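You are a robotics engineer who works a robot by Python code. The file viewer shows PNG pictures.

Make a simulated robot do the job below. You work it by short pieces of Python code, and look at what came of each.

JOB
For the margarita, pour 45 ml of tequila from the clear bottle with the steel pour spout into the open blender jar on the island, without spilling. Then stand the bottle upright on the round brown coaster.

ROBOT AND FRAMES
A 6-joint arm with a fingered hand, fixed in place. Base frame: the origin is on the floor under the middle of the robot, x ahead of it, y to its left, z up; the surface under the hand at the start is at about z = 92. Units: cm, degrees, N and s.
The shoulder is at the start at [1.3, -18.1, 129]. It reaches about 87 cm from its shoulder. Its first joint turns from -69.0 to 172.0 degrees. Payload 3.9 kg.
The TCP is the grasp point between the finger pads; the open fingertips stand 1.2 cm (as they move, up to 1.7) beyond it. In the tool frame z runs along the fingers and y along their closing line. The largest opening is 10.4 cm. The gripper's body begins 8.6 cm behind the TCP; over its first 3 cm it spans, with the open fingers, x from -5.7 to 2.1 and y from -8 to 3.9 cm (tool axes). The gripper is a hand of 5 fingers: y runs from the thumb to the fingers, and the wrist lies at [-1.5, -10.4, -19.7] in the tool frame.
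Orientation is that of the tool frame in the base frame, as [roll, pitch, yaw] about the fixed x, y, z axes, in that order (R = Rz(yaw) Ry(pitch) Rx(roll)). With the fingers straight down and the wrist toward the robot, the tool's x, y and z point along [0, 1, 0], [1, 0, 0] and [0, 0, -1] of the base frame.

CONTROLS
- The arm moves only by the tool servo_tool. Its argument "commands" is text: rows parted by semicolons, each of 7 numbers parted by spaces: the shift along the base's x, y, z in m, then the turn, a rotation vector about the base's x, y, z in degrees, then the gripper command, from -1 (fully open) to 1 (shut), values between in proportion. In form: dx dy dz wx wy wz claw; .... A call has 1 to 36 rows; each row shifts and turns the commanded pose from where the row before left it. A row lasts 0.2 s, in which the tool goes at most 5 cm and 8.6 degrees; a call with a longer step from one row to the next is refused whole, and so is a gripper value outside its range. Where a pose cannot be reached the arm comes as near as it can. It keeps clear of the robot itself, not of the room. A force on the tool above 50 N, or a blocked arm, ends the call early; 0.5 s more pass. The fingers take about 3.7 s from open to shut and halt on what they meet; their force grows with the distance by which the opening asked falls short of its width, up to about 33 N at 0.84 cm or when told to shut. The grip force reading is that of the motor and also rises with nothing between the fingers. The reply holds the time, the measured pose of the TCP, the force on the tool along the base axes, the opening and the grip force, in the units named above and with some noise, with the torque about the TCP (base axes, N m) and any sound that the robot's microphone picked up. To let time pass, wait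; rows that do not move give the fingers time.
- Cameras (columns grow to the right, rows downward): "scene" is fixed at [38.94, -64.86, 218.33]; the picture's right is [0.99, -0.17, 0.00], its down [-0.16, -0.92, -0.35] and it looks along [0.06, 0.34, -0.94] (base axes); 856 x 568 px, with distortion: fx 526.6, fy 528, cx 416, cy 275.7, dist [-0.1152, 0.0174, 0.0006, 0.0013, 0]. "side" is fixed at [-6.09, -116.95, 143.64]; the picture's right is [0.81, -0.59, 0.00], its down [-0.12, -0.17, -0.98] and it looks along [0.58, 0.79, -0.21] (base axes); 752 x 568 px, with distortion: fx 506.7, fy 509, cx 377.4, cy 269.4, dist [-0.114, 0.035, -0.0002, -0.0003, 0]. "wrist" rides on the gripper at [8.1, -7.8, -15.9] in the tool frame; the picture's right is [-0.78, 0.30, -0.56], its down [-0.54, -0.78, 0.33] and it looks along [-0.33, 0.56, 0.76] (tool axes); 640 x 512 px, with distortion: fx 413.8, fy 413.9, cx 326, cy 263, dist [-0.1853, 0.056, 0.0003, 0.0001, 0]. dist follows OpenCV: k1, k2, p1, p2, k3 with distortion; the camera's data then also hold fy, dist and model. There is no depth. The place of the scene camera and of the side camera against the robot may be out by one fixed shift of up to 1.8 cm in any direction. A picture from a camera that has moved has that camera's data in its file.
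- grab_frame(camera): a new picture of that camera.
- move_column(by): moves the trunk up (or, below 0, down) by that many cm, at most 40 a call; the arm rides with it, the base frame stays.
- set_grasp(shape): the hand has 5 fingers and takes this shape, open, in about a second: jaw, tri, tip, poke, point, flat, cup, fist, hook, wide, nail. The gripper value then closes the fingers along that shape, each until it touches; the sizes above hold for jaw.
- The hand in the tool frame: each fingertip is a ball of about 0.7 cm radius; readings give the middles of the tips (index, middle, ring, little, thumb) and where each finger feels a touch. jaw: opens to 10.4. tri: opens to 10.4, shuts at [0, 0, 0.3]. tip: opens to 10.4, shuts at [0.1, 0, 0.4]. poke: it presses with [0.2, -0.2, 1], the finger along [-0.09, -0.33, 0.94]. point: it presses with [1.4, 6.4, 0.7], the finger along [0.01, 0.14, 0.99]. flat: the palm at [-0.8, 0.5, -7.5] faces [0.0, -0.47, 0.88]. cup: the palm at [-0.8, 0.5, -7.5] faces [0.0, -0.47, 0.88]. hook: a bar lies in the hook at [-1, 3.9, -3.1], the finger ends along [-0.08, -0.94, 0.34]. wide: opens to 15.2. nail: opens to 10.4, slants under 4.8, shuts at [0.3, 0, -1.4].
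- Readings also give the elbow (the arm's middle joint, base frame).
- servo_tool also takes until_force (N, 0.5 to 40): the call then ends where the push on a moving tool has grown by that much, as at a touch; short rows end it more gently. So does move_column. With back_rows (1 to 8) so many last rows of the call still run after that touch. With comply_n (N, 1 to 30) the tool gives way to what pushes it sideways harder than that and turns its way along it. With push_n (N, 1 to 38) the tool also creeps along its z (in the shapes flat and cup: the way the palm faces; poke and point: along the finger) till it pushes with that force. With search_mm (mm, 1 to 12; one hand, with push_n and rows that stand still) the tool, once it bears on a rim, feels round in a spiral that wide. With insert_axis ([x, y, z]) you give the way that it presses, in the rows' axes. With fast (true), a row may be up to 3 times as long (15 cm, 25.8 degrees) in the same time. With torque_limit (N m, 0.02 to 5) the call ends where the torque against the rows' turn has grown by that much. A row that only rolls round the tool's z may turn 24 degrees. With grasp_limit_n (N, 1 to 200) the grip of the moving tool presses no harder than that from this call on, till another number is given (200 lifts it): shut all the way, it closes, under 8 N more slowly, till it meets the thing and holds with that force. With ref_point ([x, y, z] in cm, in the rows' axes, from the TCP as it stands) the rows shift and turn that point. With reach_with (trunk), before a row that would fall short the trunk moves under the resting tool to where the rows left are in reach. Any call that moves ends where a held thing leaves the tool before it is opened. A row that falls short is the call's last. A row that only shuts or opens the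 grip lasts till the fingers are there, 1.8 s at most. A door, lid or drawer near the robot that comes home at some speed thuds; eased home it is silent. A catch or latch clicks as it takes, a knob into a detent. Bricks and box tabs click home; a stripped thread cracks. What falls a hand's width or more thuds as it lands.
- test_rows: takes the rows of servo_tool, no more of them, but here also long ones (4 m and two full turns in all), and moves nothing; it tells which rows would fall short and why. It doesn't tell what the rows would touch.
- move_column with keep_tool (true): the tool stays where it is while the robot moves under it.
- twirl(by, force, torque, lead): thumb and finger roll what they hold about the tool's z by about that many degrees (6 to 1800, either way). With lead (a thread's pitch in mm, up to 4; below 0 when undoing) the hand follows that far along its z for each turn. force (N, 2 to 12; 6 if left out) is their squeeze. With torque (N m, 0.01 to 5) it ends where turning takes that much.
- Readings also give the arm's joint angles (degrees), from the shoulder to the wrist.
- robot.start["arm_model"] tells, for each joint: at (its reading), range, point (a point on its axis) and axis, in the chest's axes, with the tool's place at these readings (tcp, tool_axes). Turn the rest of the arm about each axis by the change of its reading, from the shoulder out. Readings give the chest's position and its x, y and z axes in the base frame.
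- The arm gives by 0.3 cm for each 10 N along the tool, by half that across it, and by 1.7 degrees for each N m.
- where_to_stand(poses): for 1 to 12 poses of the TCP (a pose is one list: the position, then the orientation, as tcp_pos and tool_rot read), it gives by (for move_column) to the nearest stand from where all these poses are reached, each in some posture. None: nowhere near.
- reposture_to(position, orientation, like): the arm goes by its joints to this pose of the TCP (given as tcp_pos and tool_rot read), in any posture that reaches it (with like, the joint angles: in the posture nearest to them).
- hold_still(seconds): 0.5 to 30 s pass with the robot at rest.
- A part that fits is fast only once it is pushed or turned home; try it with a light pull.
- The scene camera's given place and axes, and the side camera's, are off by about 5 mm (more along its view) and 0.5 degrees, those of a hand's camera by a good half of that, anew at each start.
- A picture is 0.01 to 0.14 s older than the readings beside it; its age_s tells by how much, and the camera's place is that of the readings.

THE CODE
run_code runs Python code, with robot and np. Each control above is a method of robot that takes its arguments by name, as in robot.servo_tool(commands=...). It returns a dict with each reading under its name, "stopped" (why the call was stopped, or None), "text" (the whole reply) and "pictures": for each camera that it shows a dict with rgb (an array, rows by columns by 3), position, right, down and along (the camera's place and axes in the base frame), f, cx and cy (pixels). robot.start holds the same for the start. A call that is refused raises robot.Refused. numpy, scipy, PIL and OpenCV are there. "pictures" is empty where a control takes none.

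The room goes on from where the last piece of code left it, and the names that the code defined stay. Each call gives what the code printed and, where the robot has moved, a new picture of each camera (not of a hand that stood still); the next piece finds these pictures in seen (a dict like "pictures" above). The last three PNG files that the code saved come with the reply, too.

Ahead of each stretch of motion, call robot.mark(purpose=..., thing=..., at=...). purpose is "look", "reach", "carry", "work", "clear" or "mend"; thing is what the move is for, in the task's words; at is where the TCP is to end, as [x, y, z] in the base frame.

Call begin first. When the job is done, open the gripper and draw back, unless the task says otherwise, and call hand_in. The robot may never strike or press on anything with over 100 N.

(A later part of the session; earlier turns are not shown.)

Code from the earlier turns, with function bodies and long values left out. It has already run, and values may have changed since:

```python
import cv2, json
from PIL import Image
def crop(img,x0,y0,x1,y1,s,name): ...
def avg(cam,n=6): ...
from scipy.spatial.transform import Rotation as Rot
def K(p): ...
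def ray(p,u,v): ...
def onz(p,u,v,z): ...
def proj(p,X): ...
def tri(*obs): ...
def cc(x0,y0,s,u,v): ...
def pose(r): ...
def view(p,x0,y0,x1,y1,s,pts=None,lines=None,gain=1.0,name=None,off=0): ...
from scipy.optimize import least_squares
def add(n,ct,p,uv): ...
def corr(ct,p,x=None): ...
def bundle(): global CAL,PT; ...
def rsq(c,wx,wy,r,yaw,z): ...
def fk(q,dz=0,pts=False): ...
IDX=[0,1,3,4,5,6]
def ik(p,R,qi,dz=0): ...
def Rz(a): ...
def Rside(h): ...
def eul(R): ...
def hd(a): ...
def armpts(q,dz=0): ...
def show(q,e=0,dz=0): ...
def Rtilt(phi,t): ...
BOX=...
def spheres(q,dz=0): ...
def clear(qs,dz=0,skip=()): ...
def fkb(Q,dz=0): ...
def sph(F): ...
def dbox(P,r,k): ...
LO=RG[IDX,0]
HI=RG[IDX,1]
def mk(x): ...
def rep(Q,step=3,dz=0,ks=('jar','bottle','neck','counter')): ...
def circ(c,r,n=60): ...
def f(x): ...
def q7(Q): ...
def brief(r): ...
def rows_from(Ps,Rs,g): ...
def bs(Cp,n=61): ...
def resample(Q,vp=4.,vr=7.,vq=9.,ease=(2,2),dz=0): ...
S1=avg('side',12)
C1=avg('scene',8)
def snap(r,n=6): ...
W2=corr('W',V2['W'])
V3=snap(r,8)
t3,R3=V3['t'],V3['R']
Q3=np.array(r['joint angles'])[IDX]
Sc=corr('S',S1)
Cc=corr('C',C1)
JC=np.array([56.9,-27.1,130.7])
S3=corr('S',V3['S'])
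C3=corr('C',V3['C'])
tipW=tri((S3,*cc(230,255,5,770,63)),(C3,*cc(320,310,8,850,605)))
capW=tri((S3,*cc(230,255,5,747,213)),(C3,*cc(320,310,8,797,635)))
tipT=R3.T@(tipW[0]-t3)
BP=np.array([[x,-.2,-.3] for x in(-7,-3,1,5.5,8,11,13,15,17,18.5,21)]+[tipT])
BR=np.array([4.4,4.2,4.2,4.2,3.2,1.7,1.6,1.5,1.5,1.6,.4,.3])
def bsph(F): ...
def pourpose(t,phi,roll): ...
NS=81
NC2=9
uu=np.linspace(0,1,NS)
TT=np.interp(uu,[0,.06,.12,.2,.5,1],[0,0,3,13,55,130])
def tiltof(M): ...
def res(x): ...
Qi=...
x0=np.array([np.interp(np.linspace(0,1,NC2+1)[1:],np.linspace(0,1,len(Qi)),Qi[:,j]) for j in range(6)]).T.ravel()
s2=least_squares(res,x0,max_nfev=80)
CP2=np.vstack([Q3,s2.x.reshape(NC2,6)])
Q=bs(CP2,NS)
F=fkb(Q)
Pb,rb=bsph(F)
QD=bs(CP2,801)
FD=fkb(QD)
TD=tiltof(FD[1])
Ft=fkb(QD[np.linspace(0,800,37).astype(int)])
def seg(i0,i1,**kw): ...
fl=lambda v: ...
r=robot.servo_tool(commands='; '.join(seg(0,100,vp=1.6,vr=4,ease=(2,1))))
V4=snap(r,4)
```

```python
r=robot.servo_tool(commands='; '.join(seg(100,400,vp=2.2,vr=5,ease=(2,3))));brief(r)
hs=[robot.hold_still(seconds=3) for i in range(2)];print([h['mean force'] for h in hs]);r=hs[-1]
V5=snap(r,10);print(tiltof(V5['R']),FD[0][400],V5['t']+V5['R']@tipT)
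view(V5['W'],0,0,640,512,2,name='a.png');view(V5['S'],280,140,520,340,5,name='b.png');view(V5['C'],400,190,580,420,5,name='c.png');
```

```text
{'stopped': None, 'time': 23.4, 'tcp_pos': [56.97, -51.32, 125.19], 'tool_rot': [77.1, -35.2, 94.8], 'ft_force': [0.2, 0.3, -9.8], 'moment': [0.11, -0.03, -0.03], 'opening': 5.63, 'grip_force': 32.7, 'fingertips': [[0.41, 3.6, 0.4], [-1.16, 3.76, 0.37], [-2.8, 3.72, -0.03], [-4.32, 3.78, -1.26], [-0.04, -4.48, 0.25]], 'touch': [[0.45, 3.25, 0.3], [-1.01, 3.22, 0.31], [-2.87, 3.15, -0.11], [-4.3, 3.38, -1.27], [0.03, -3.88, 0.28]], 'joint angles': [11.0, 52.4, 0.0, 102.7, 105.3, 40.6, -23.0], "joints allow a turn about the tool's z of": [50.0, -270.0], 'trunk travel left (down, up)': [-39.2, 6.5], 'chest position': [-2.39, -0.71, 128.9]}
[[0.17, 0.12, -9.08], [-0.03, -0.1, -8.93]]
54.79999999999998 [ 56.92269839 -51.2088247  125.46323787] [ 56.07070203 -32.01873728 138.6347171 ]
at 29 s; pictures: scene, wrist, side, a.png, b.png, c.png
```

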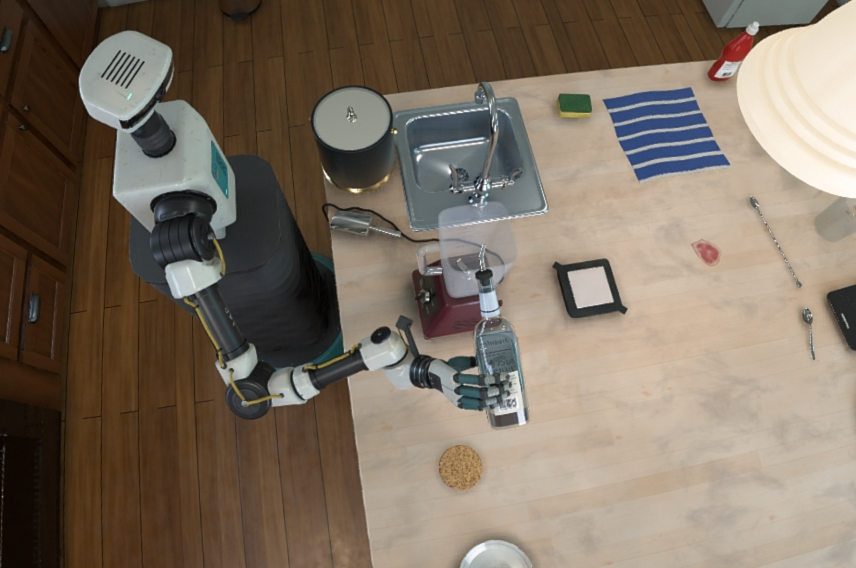

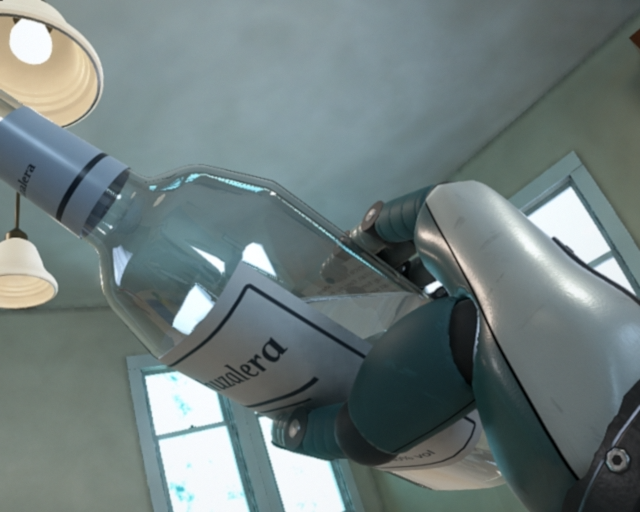

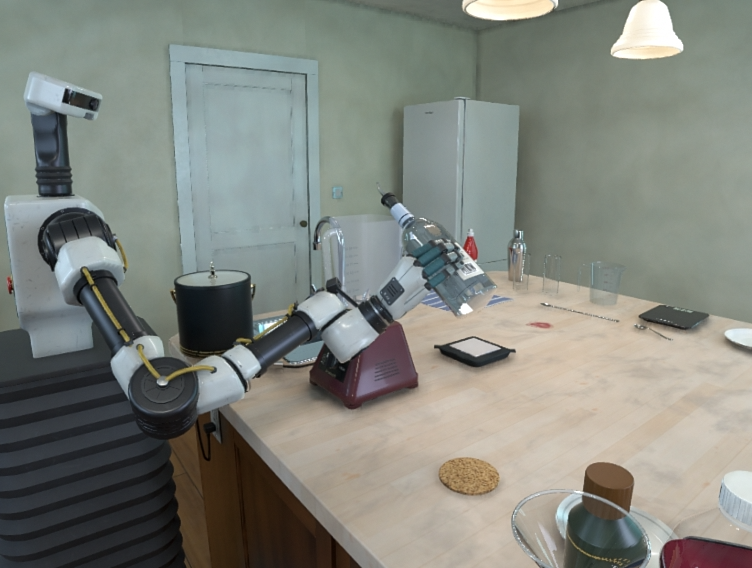

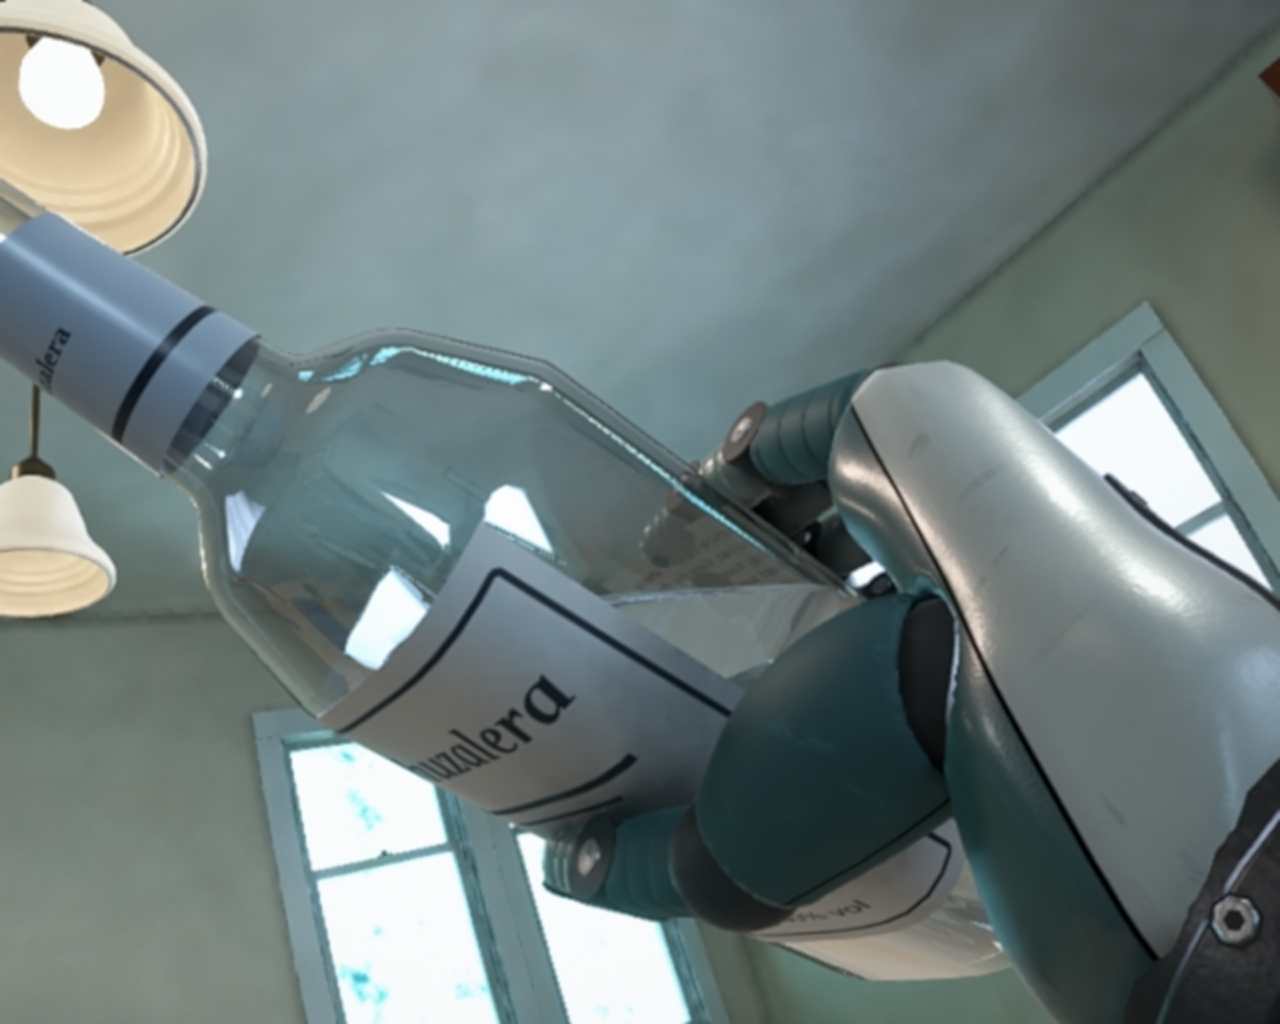

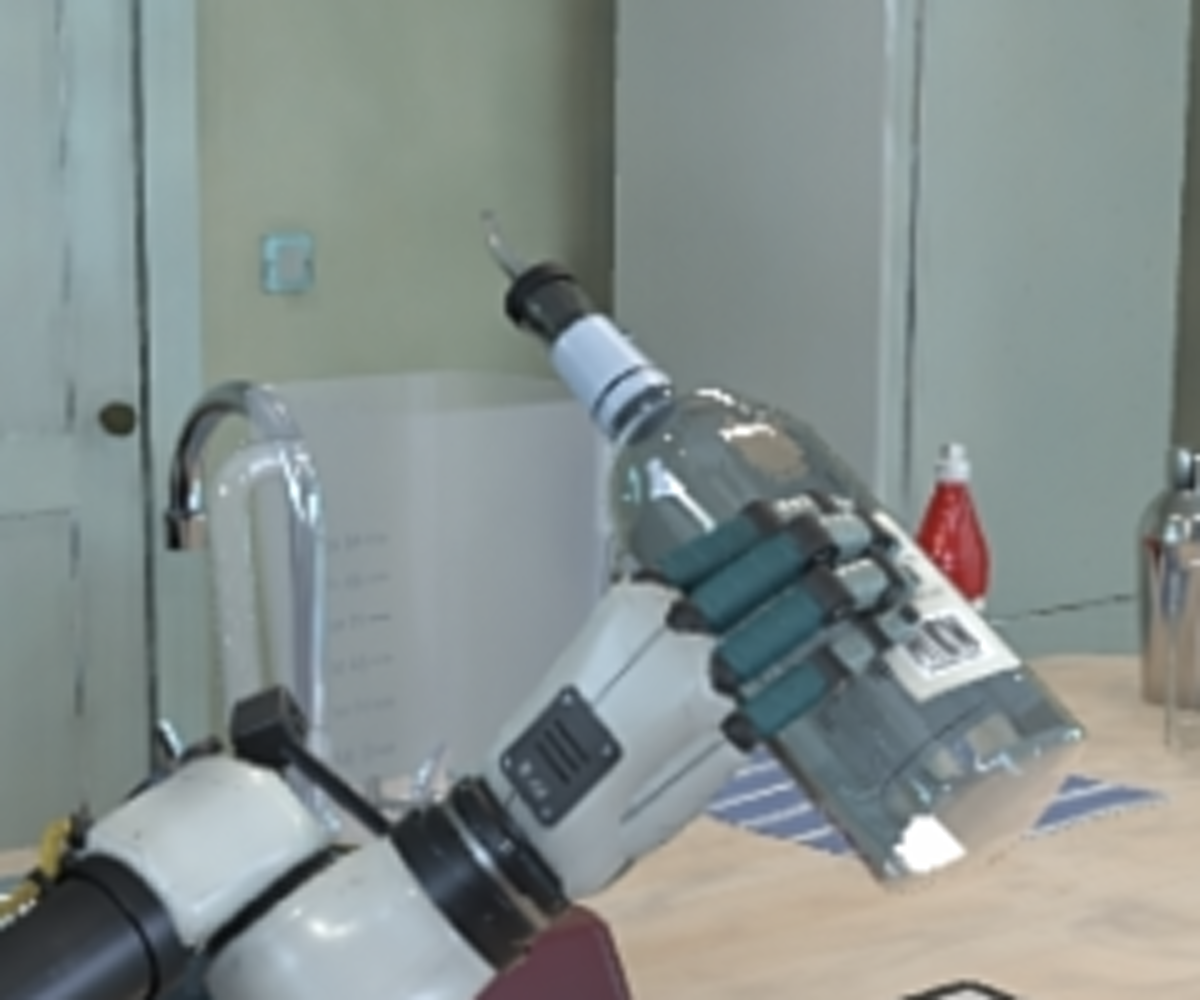

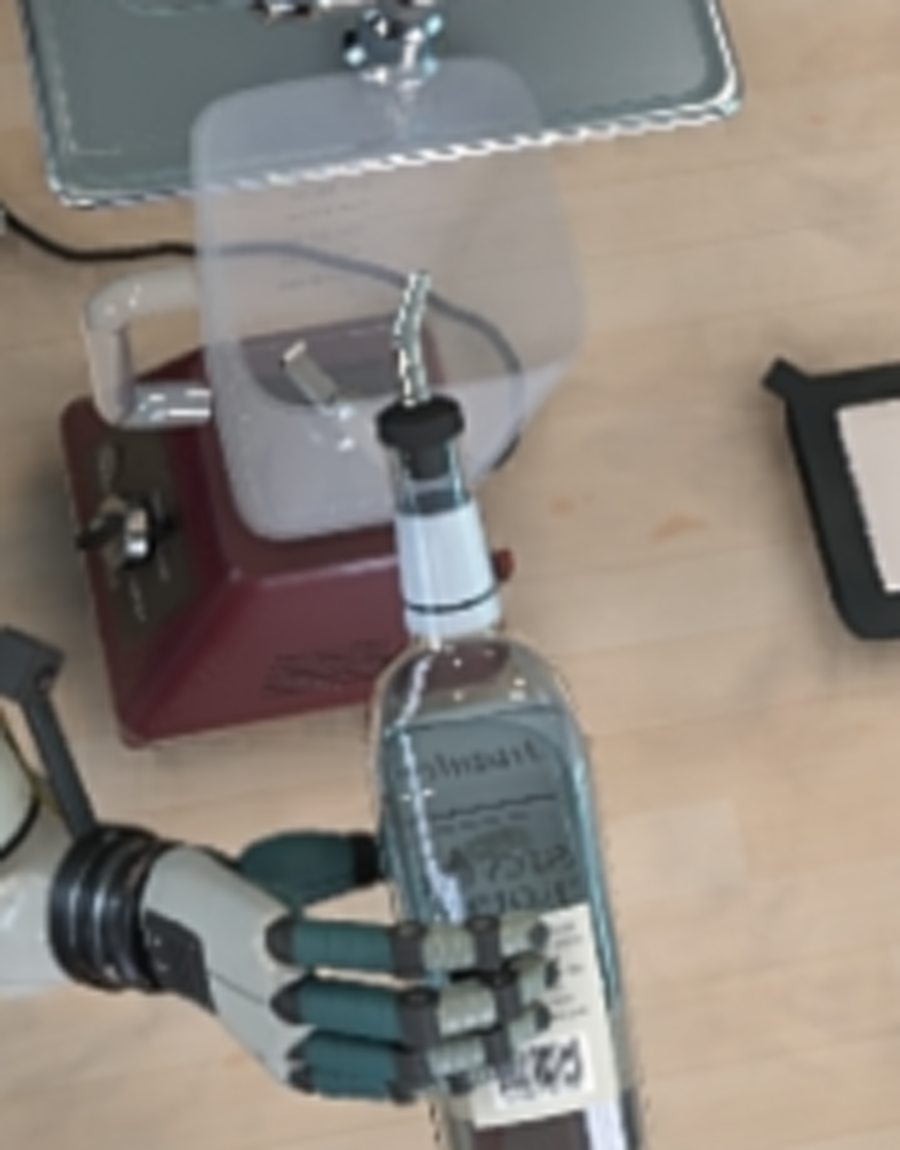

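```python
S5=corr('S',V5['S']);C5=corr('C',V5['C'])
tw=tri((S5,*cc(280,140,5,487,212)),(C5,*cc(400,190,5,421,272)));print(tw,V5['R'].T@(tw[0]-V5['t']))
def ortho(p,c,yaw,half=5,n=700,gain=3):
    g=np.linspace(-half,half,n);X,Y=np.meshgrid(g,-g);P=np.c_[X.ravel(),Y.ravel(),0*X.ravel()]@Rz(yaw).T+c
    uv=proj(p,P).reshape(n,n,2).astype(np.float32);im=cv2.remap(np.asarray(p['rgb'],np.float32),uv[...,0],uv[...,1],cv2.INTER_CUBIC)
    m=np.median(im[250:450,250:450]);im=np.ascontiguousarray(np.clip((im-m)*gain+120,0,255).astype(np.uint8))
    for a in range(-4,5):
        for b in range(-4,5): cv2.circle(im,(int((a+half)/2/half*n),int((b+half)/2/half*n)),1,(255,0,0),-1)
    return im
c=np.array([42.02,-51.6,103.15])
Image.fromarray(np.hstack([ortho(Sc,c,-9),ortho(W2,c,-9)])).save('a.png')
view(W2,240,250,400,400,7,gain=3,off=70,name='b.png');view(Sc,348,370,410,466,12,gain=2.5,off=70,name='c.png');
```

```text
(array([ 55.98, -32.26, 138.58]), [0.02, 0.02]) [23.27063666  0.00442886  0.56200531]
at 29 s; pictures: a.png, b.png, c.png
```

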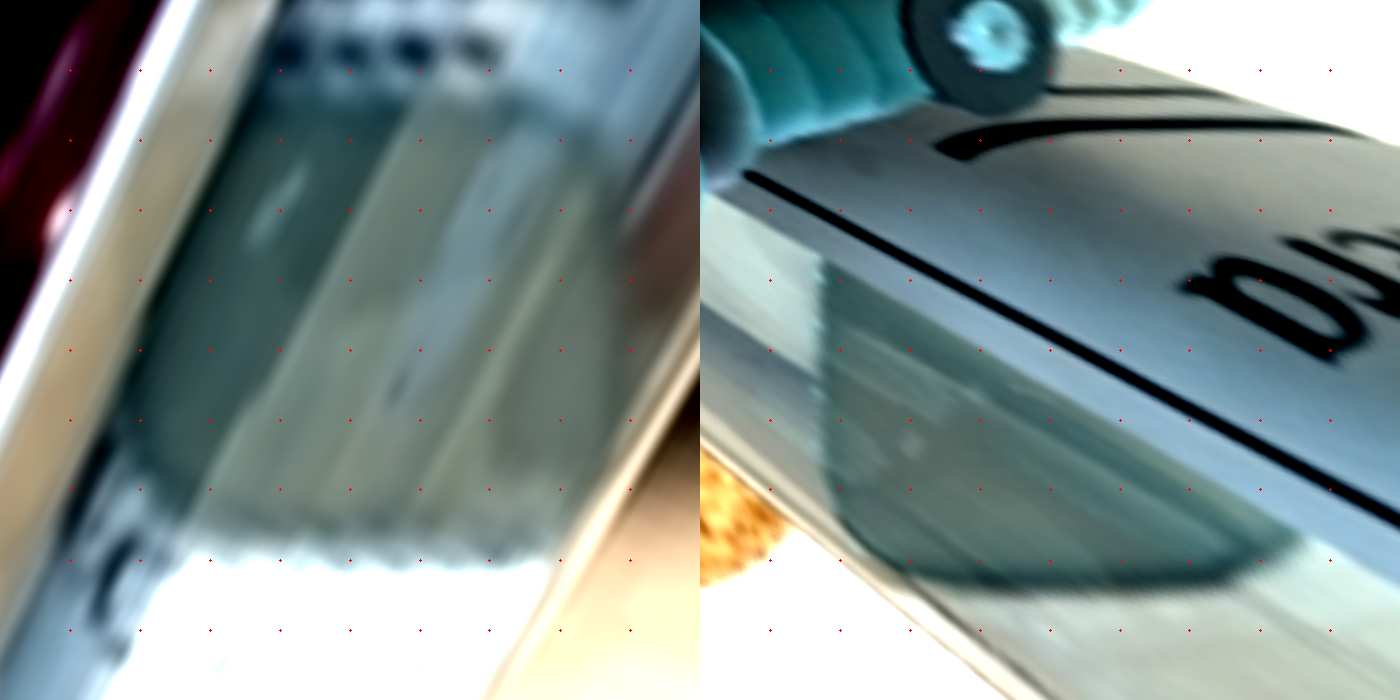

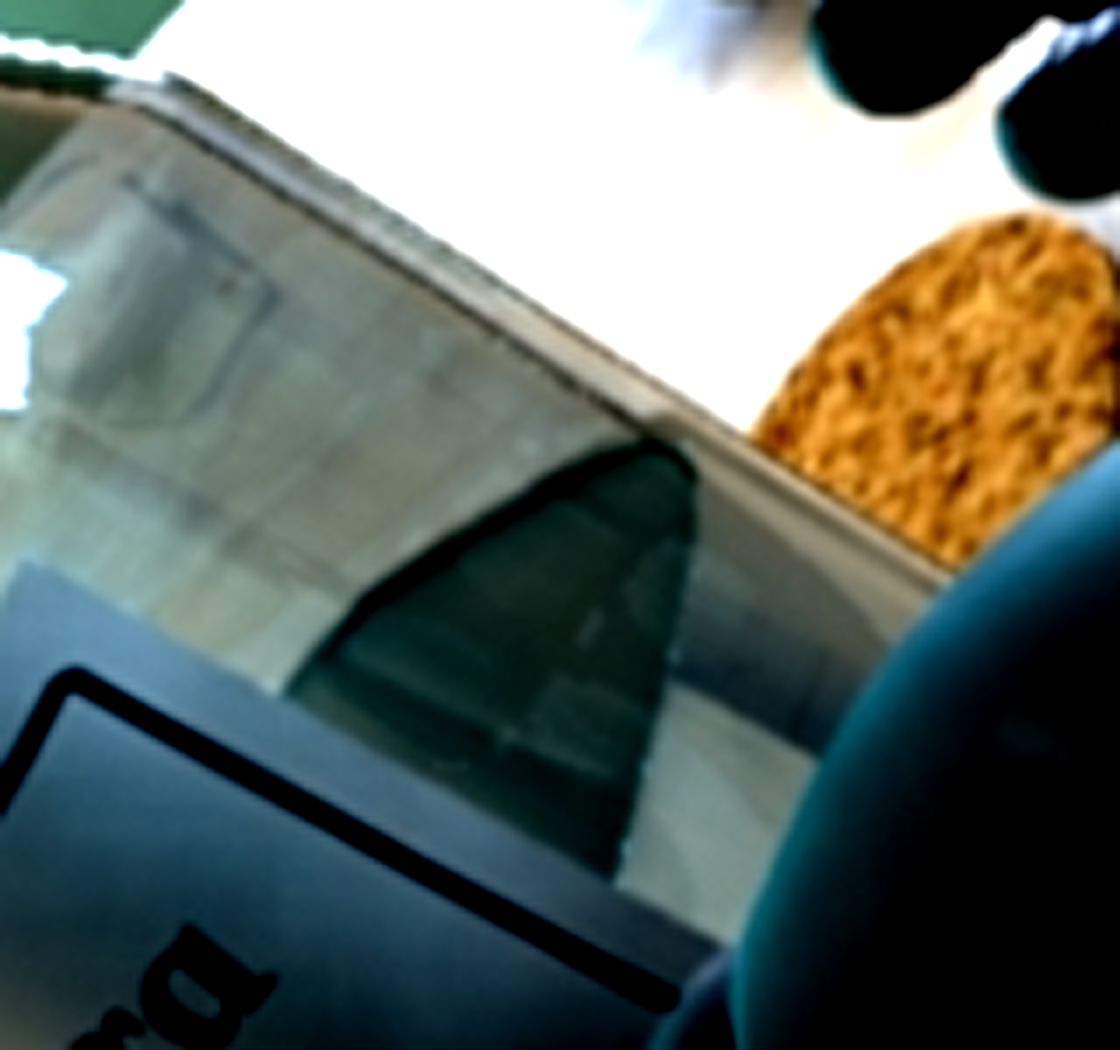

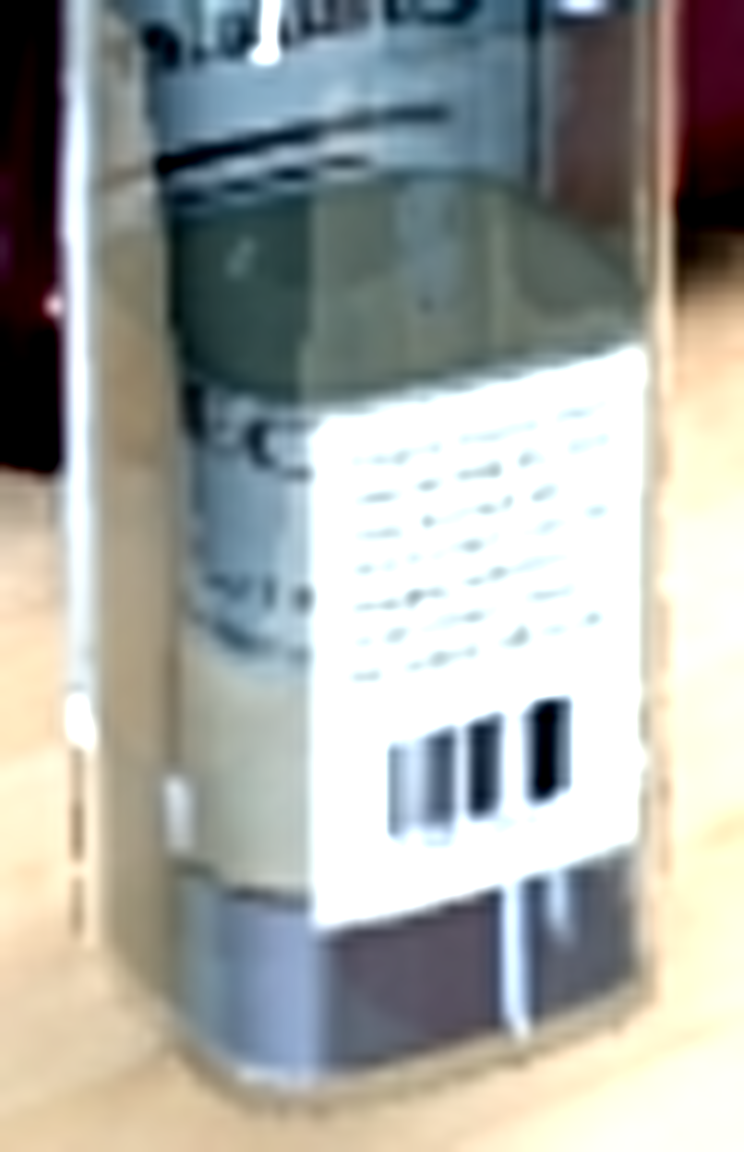

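```python
IR=int(np.argmin(abs(TD-72)));print(IR)
robot.mark(purpose='work',thing='pour 45 ml of tequila into the open blender jar',at=fl(FD[0][690]))
r=robot.servo_tool(commands='; '.join(seg(400,IR,vp=2.2,vr=5,vq=9,ease=(1,2))));brief(r)
hs6=[robot.hold_still(seconds=3) for i in range(2)];print([h['mean force'] for h in hs6]);r=hs6[-1]
V6=snap(r,10);print(tiltof(V6['R']),FD[0][IR],V6['t']+V6['R']@tipT)
view(V6['W'],0,90,460,430,3,name='a.png',gain=1.5,off=30);view(V6['S'],280,140,520,340,5,name='b.png');view(V6['C'],400,190,580,440,5,name='c.png');
```

```text
491
{'stopped': None, 'time': 31.9, 'tcp_pos': [58.66, -51.99, 129.23], 'tool_rot': [75.6, -18.6, 95.9], 'ft_force': [0.0, -0.1, -9.1], 'moment': [0.12, 0.01, -0.02], 'opening': 5.66, 'grip_force': 33.3, 'fingertips': [[0.41, 3.6, 0.4], [-1.01, 3.74, 0.37], [-2.8, 3.72, -0.03], [-4.32, 3.78, -1.26], [-0.04, -4.48, 0.25]], 'touch': [[0.5, 3.17, 0.44], [-1.14, 3.2, 0.36], [-2.82, 3.19, -0.08], [-4.36, 3.27, -1.09], [0.01, -4.07, 0.28]], 'joint angles': [20.1, 46.9, 0.0, 91.0, 68.8, 30.8, -3.1], "joints allow a turn about the tool's z of": [60.0, -260.0], 'trunk travel left (down, up)': [-39.2, 6.5], 'chest position': [-2.34, -0.7, 128.9]}
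[[-0.01, -0.04, -9.08], [0.06, -0.15, -9.06]]
71.4 [ 58.539439   -51.89407762 129.51399334] [ 57.0258184  -29.93335302 136.79760979]
at 38 s; pictures: scene, wrist, side, a.png, b.png, c.png
```

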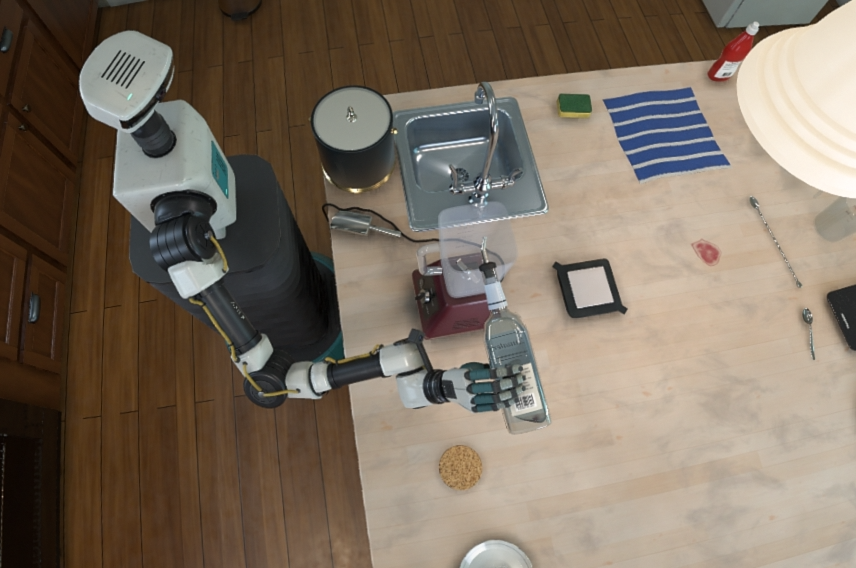

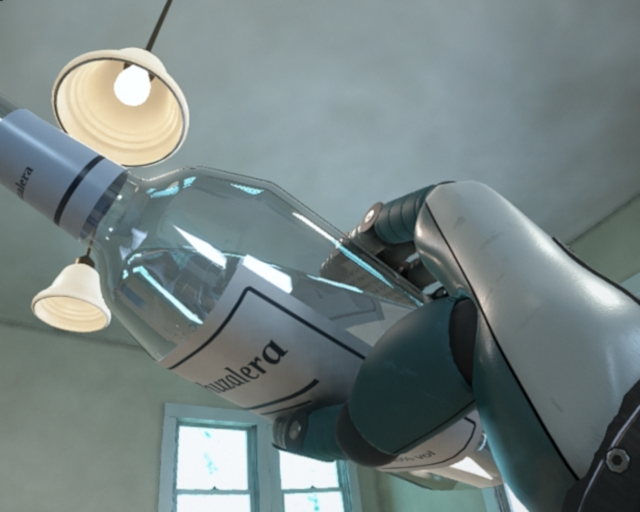

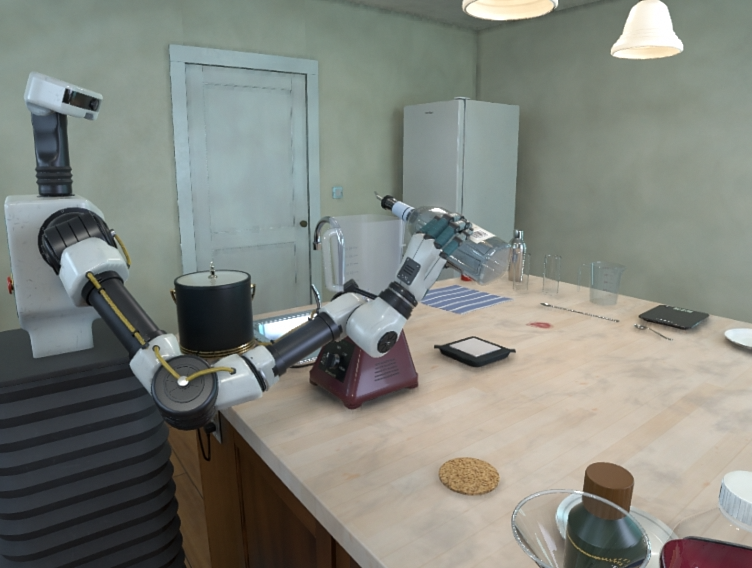

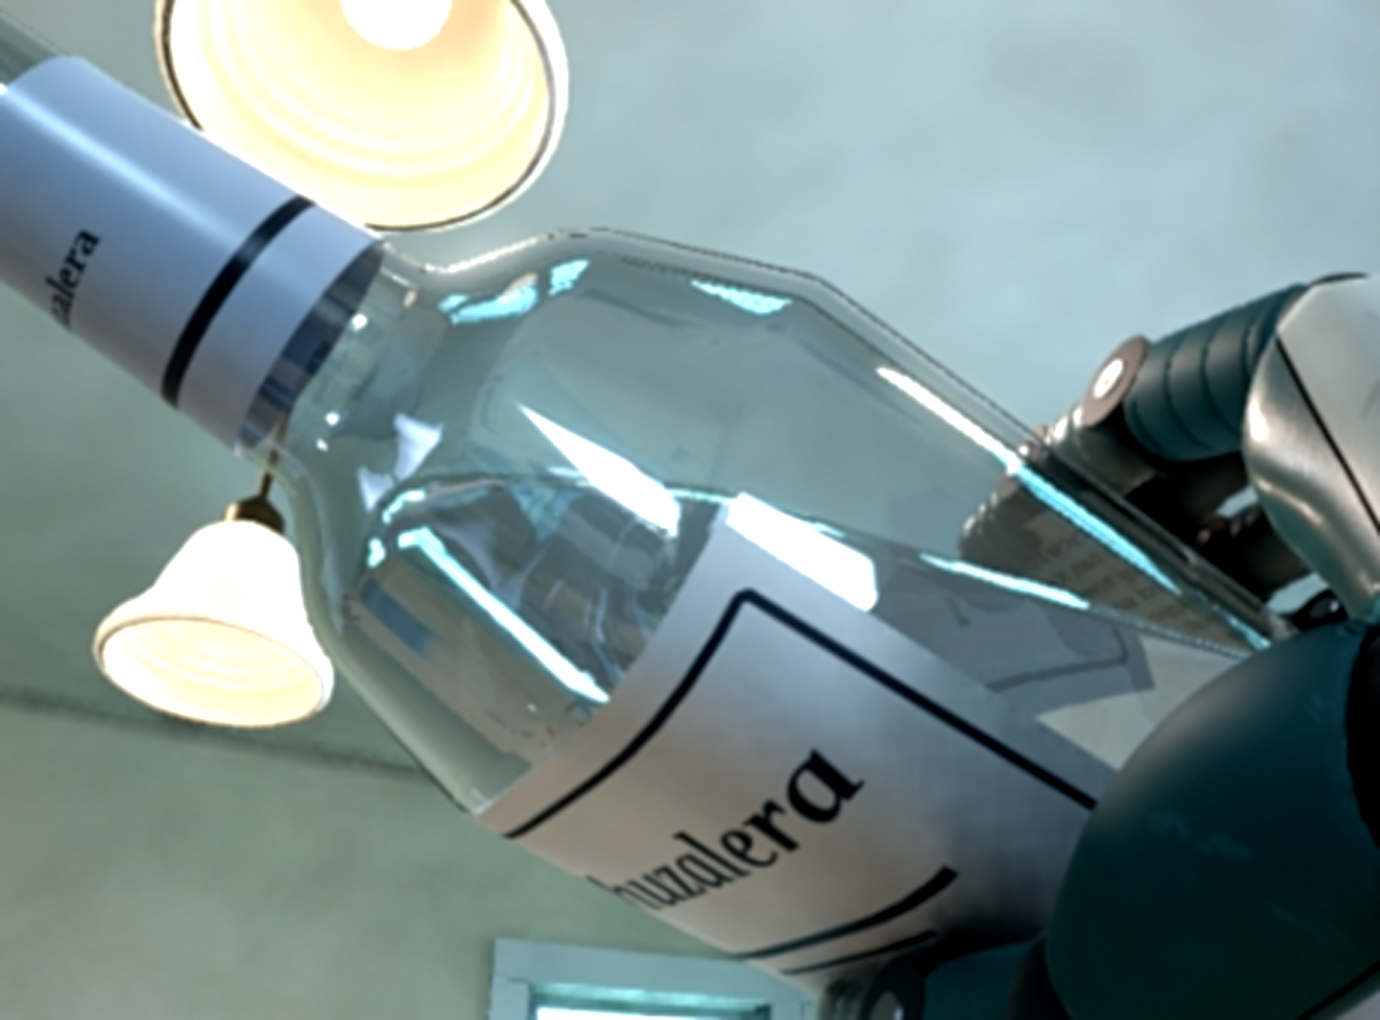

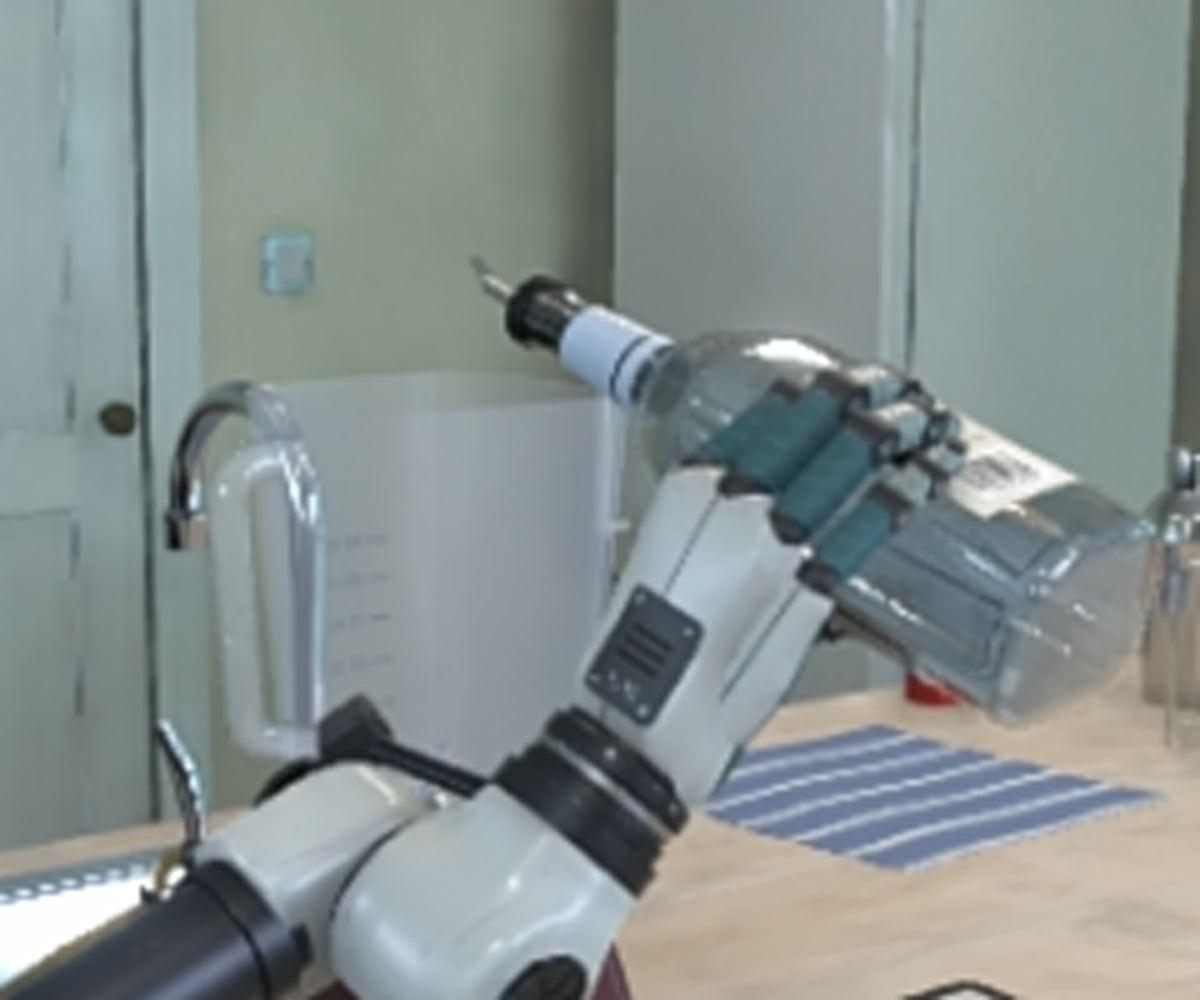

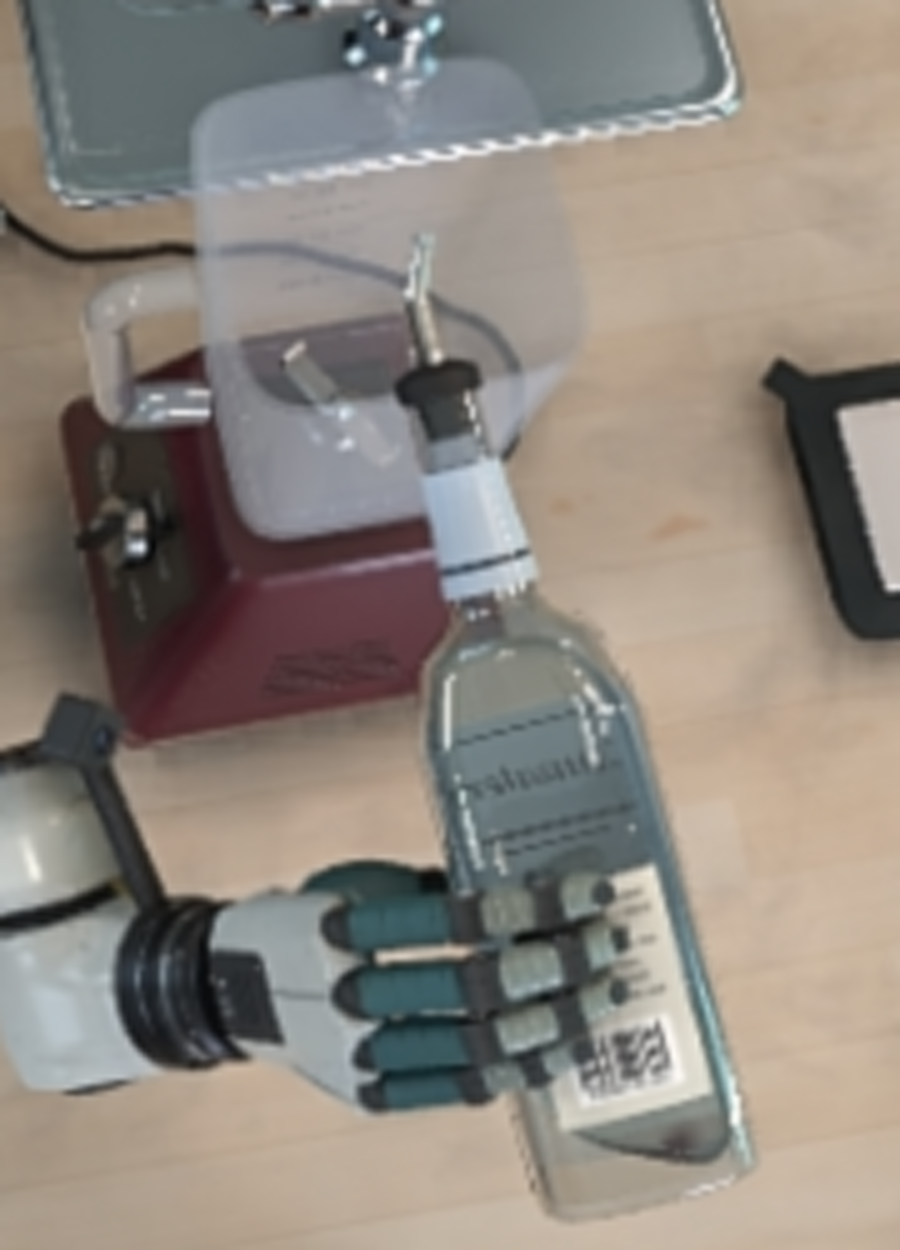

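```python
h15=robot.hold_still(seconds=12);print(h15['mean force']);r=h15
V6b=snap(r,10)
HH=[.9,16.4,17.8,19.1,20.2,21.0,28.];AA=[3.3,3.3,3.15,2.7,1.9,1.25,1.05];NN=[4,4,2.8,2.2,2,2,2]
def ring(h,d=0,n=73):
    a=np.interp(h,HH,AA)+d;e=np.interp(h,HH,NN);th=np.linspace(0,2*np.pi,n);rr=a/(abs(np.cos(th))**e+abs(np.sin(th))**e)**(1/e)
    return np.c_[np.full(n,h),rr*np.cos(th),rr*np.sin(th)]
def inside(P):
    a=np.interp(P[:,0],HH,AA);e=np.interp(P[:,0],HH,NN);return ((abs(P[:,1])/a)**e+(abs(P[:,2])/a)**e<1)&(P[:,0]>.9)&(P[:,0]<28)
from scipy.stats import qmc
G=qmc.Sobol(3,seed=1).random(2**19)*[27.1,6.6,6.6]+[.9,-3.3,-3.3];dV=27.1*6.6*6.6/len(G);G=G[inside(G)];print('capacity',len(G)*dV)
bo=np.array([-10.42,-.42,-.3]);bR=Rot.from_rotvec([0,0,.006]).as_matrix()
def b2w(V,P): return V['t']+(bo+P@bR.T)@V['R'].T
def level(V,uvs):
    W=corr('W',V['W']);zs=[]
    for u,v in uvs:
        o,d=ray(W,u,v);X=o+np.arange(8,30,.01)[:,None]*d;m=inside(((X-V['t'])@V['R']-bo)@bR)
        zs.append(X[m.argmax(),2] if m.any() else np.nan)
    Z=np.sort(b2w(V,G)[:,2]);return np.round(zs,3),(np.searchsorted(Z,zs)*dV).round(1)
print(level(V5,[cc(0,0,2,*p) for p in[(630,599),(700,590),(780,585)]]))
print(level(V6,[cc(0,90,3,*p) for p in[(480,476),(540,476),(700,488),(830,527),(900,548),(1000,574),(1120,614),(1200,640)]]))
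W6=corr('W',V6['W'])
view(W6,0,90,460,430,3,name='a.png',gain=1.5,off=30,lines=[b2w(V6,ring(h,.3)) for h in(10,16.4,17.8,19.1,20.2,21,24)]);
Image.fromarray(np.vstack([view(V['W'],230,240,430,330,7,gain=2,off=30) for V in(V6,V6b)])).save('b.png')
for t in(80,85,88,90,95,100,105,110,115):
    i=int(np.argmin(abs(TD-t)));V={'t':FD[0][i],'R':FD[1][i]};Z=np.sort(b2w(V,G)[:,2]);tz=(V['t']+V['R']@tipT)[2]
    print(t,i,[round(Z[int(v/dV)]-tz,2) for v in(415,370)])
```

```text
[-0.05, -0.03, -9.2]
capacity 770.5895007019044
(array([125.479, 125.529, 125.532]), array([437.1, 440.6, 440.8]))
(array([129.506, 129.443, 129.52 , 129.468, 129.442, 129.463, 129.37 , 129.331]), array([452.7, 446. , 454.3, 448.6, 445.9, 448.1, 438.1, 433.8]))
80 535 [np.float64(-4.16), np.float64(-4.52)]
85 562 [np.float64(-2.14), np.float64(-2.48)]
88 578 [np.float64(-0.98), np.float64(-1.29)]
90 588 [np.float64(-0.26), np.float64(-0.57)]
95 615 [np.float64(1.75), np.float64(1.42)]
100 641 [np.float64(3.8), np.float64(3.44)]
105 667 [np.float64(5.82), np.float64(5.45)]
110 694 [np.float64(7.83), np.float64(7.42)]
115 724 [np.float64(9.83), np.float64(9.35)]
at 50 s; pictures: scene, wrist, side, a.png, b.png
```

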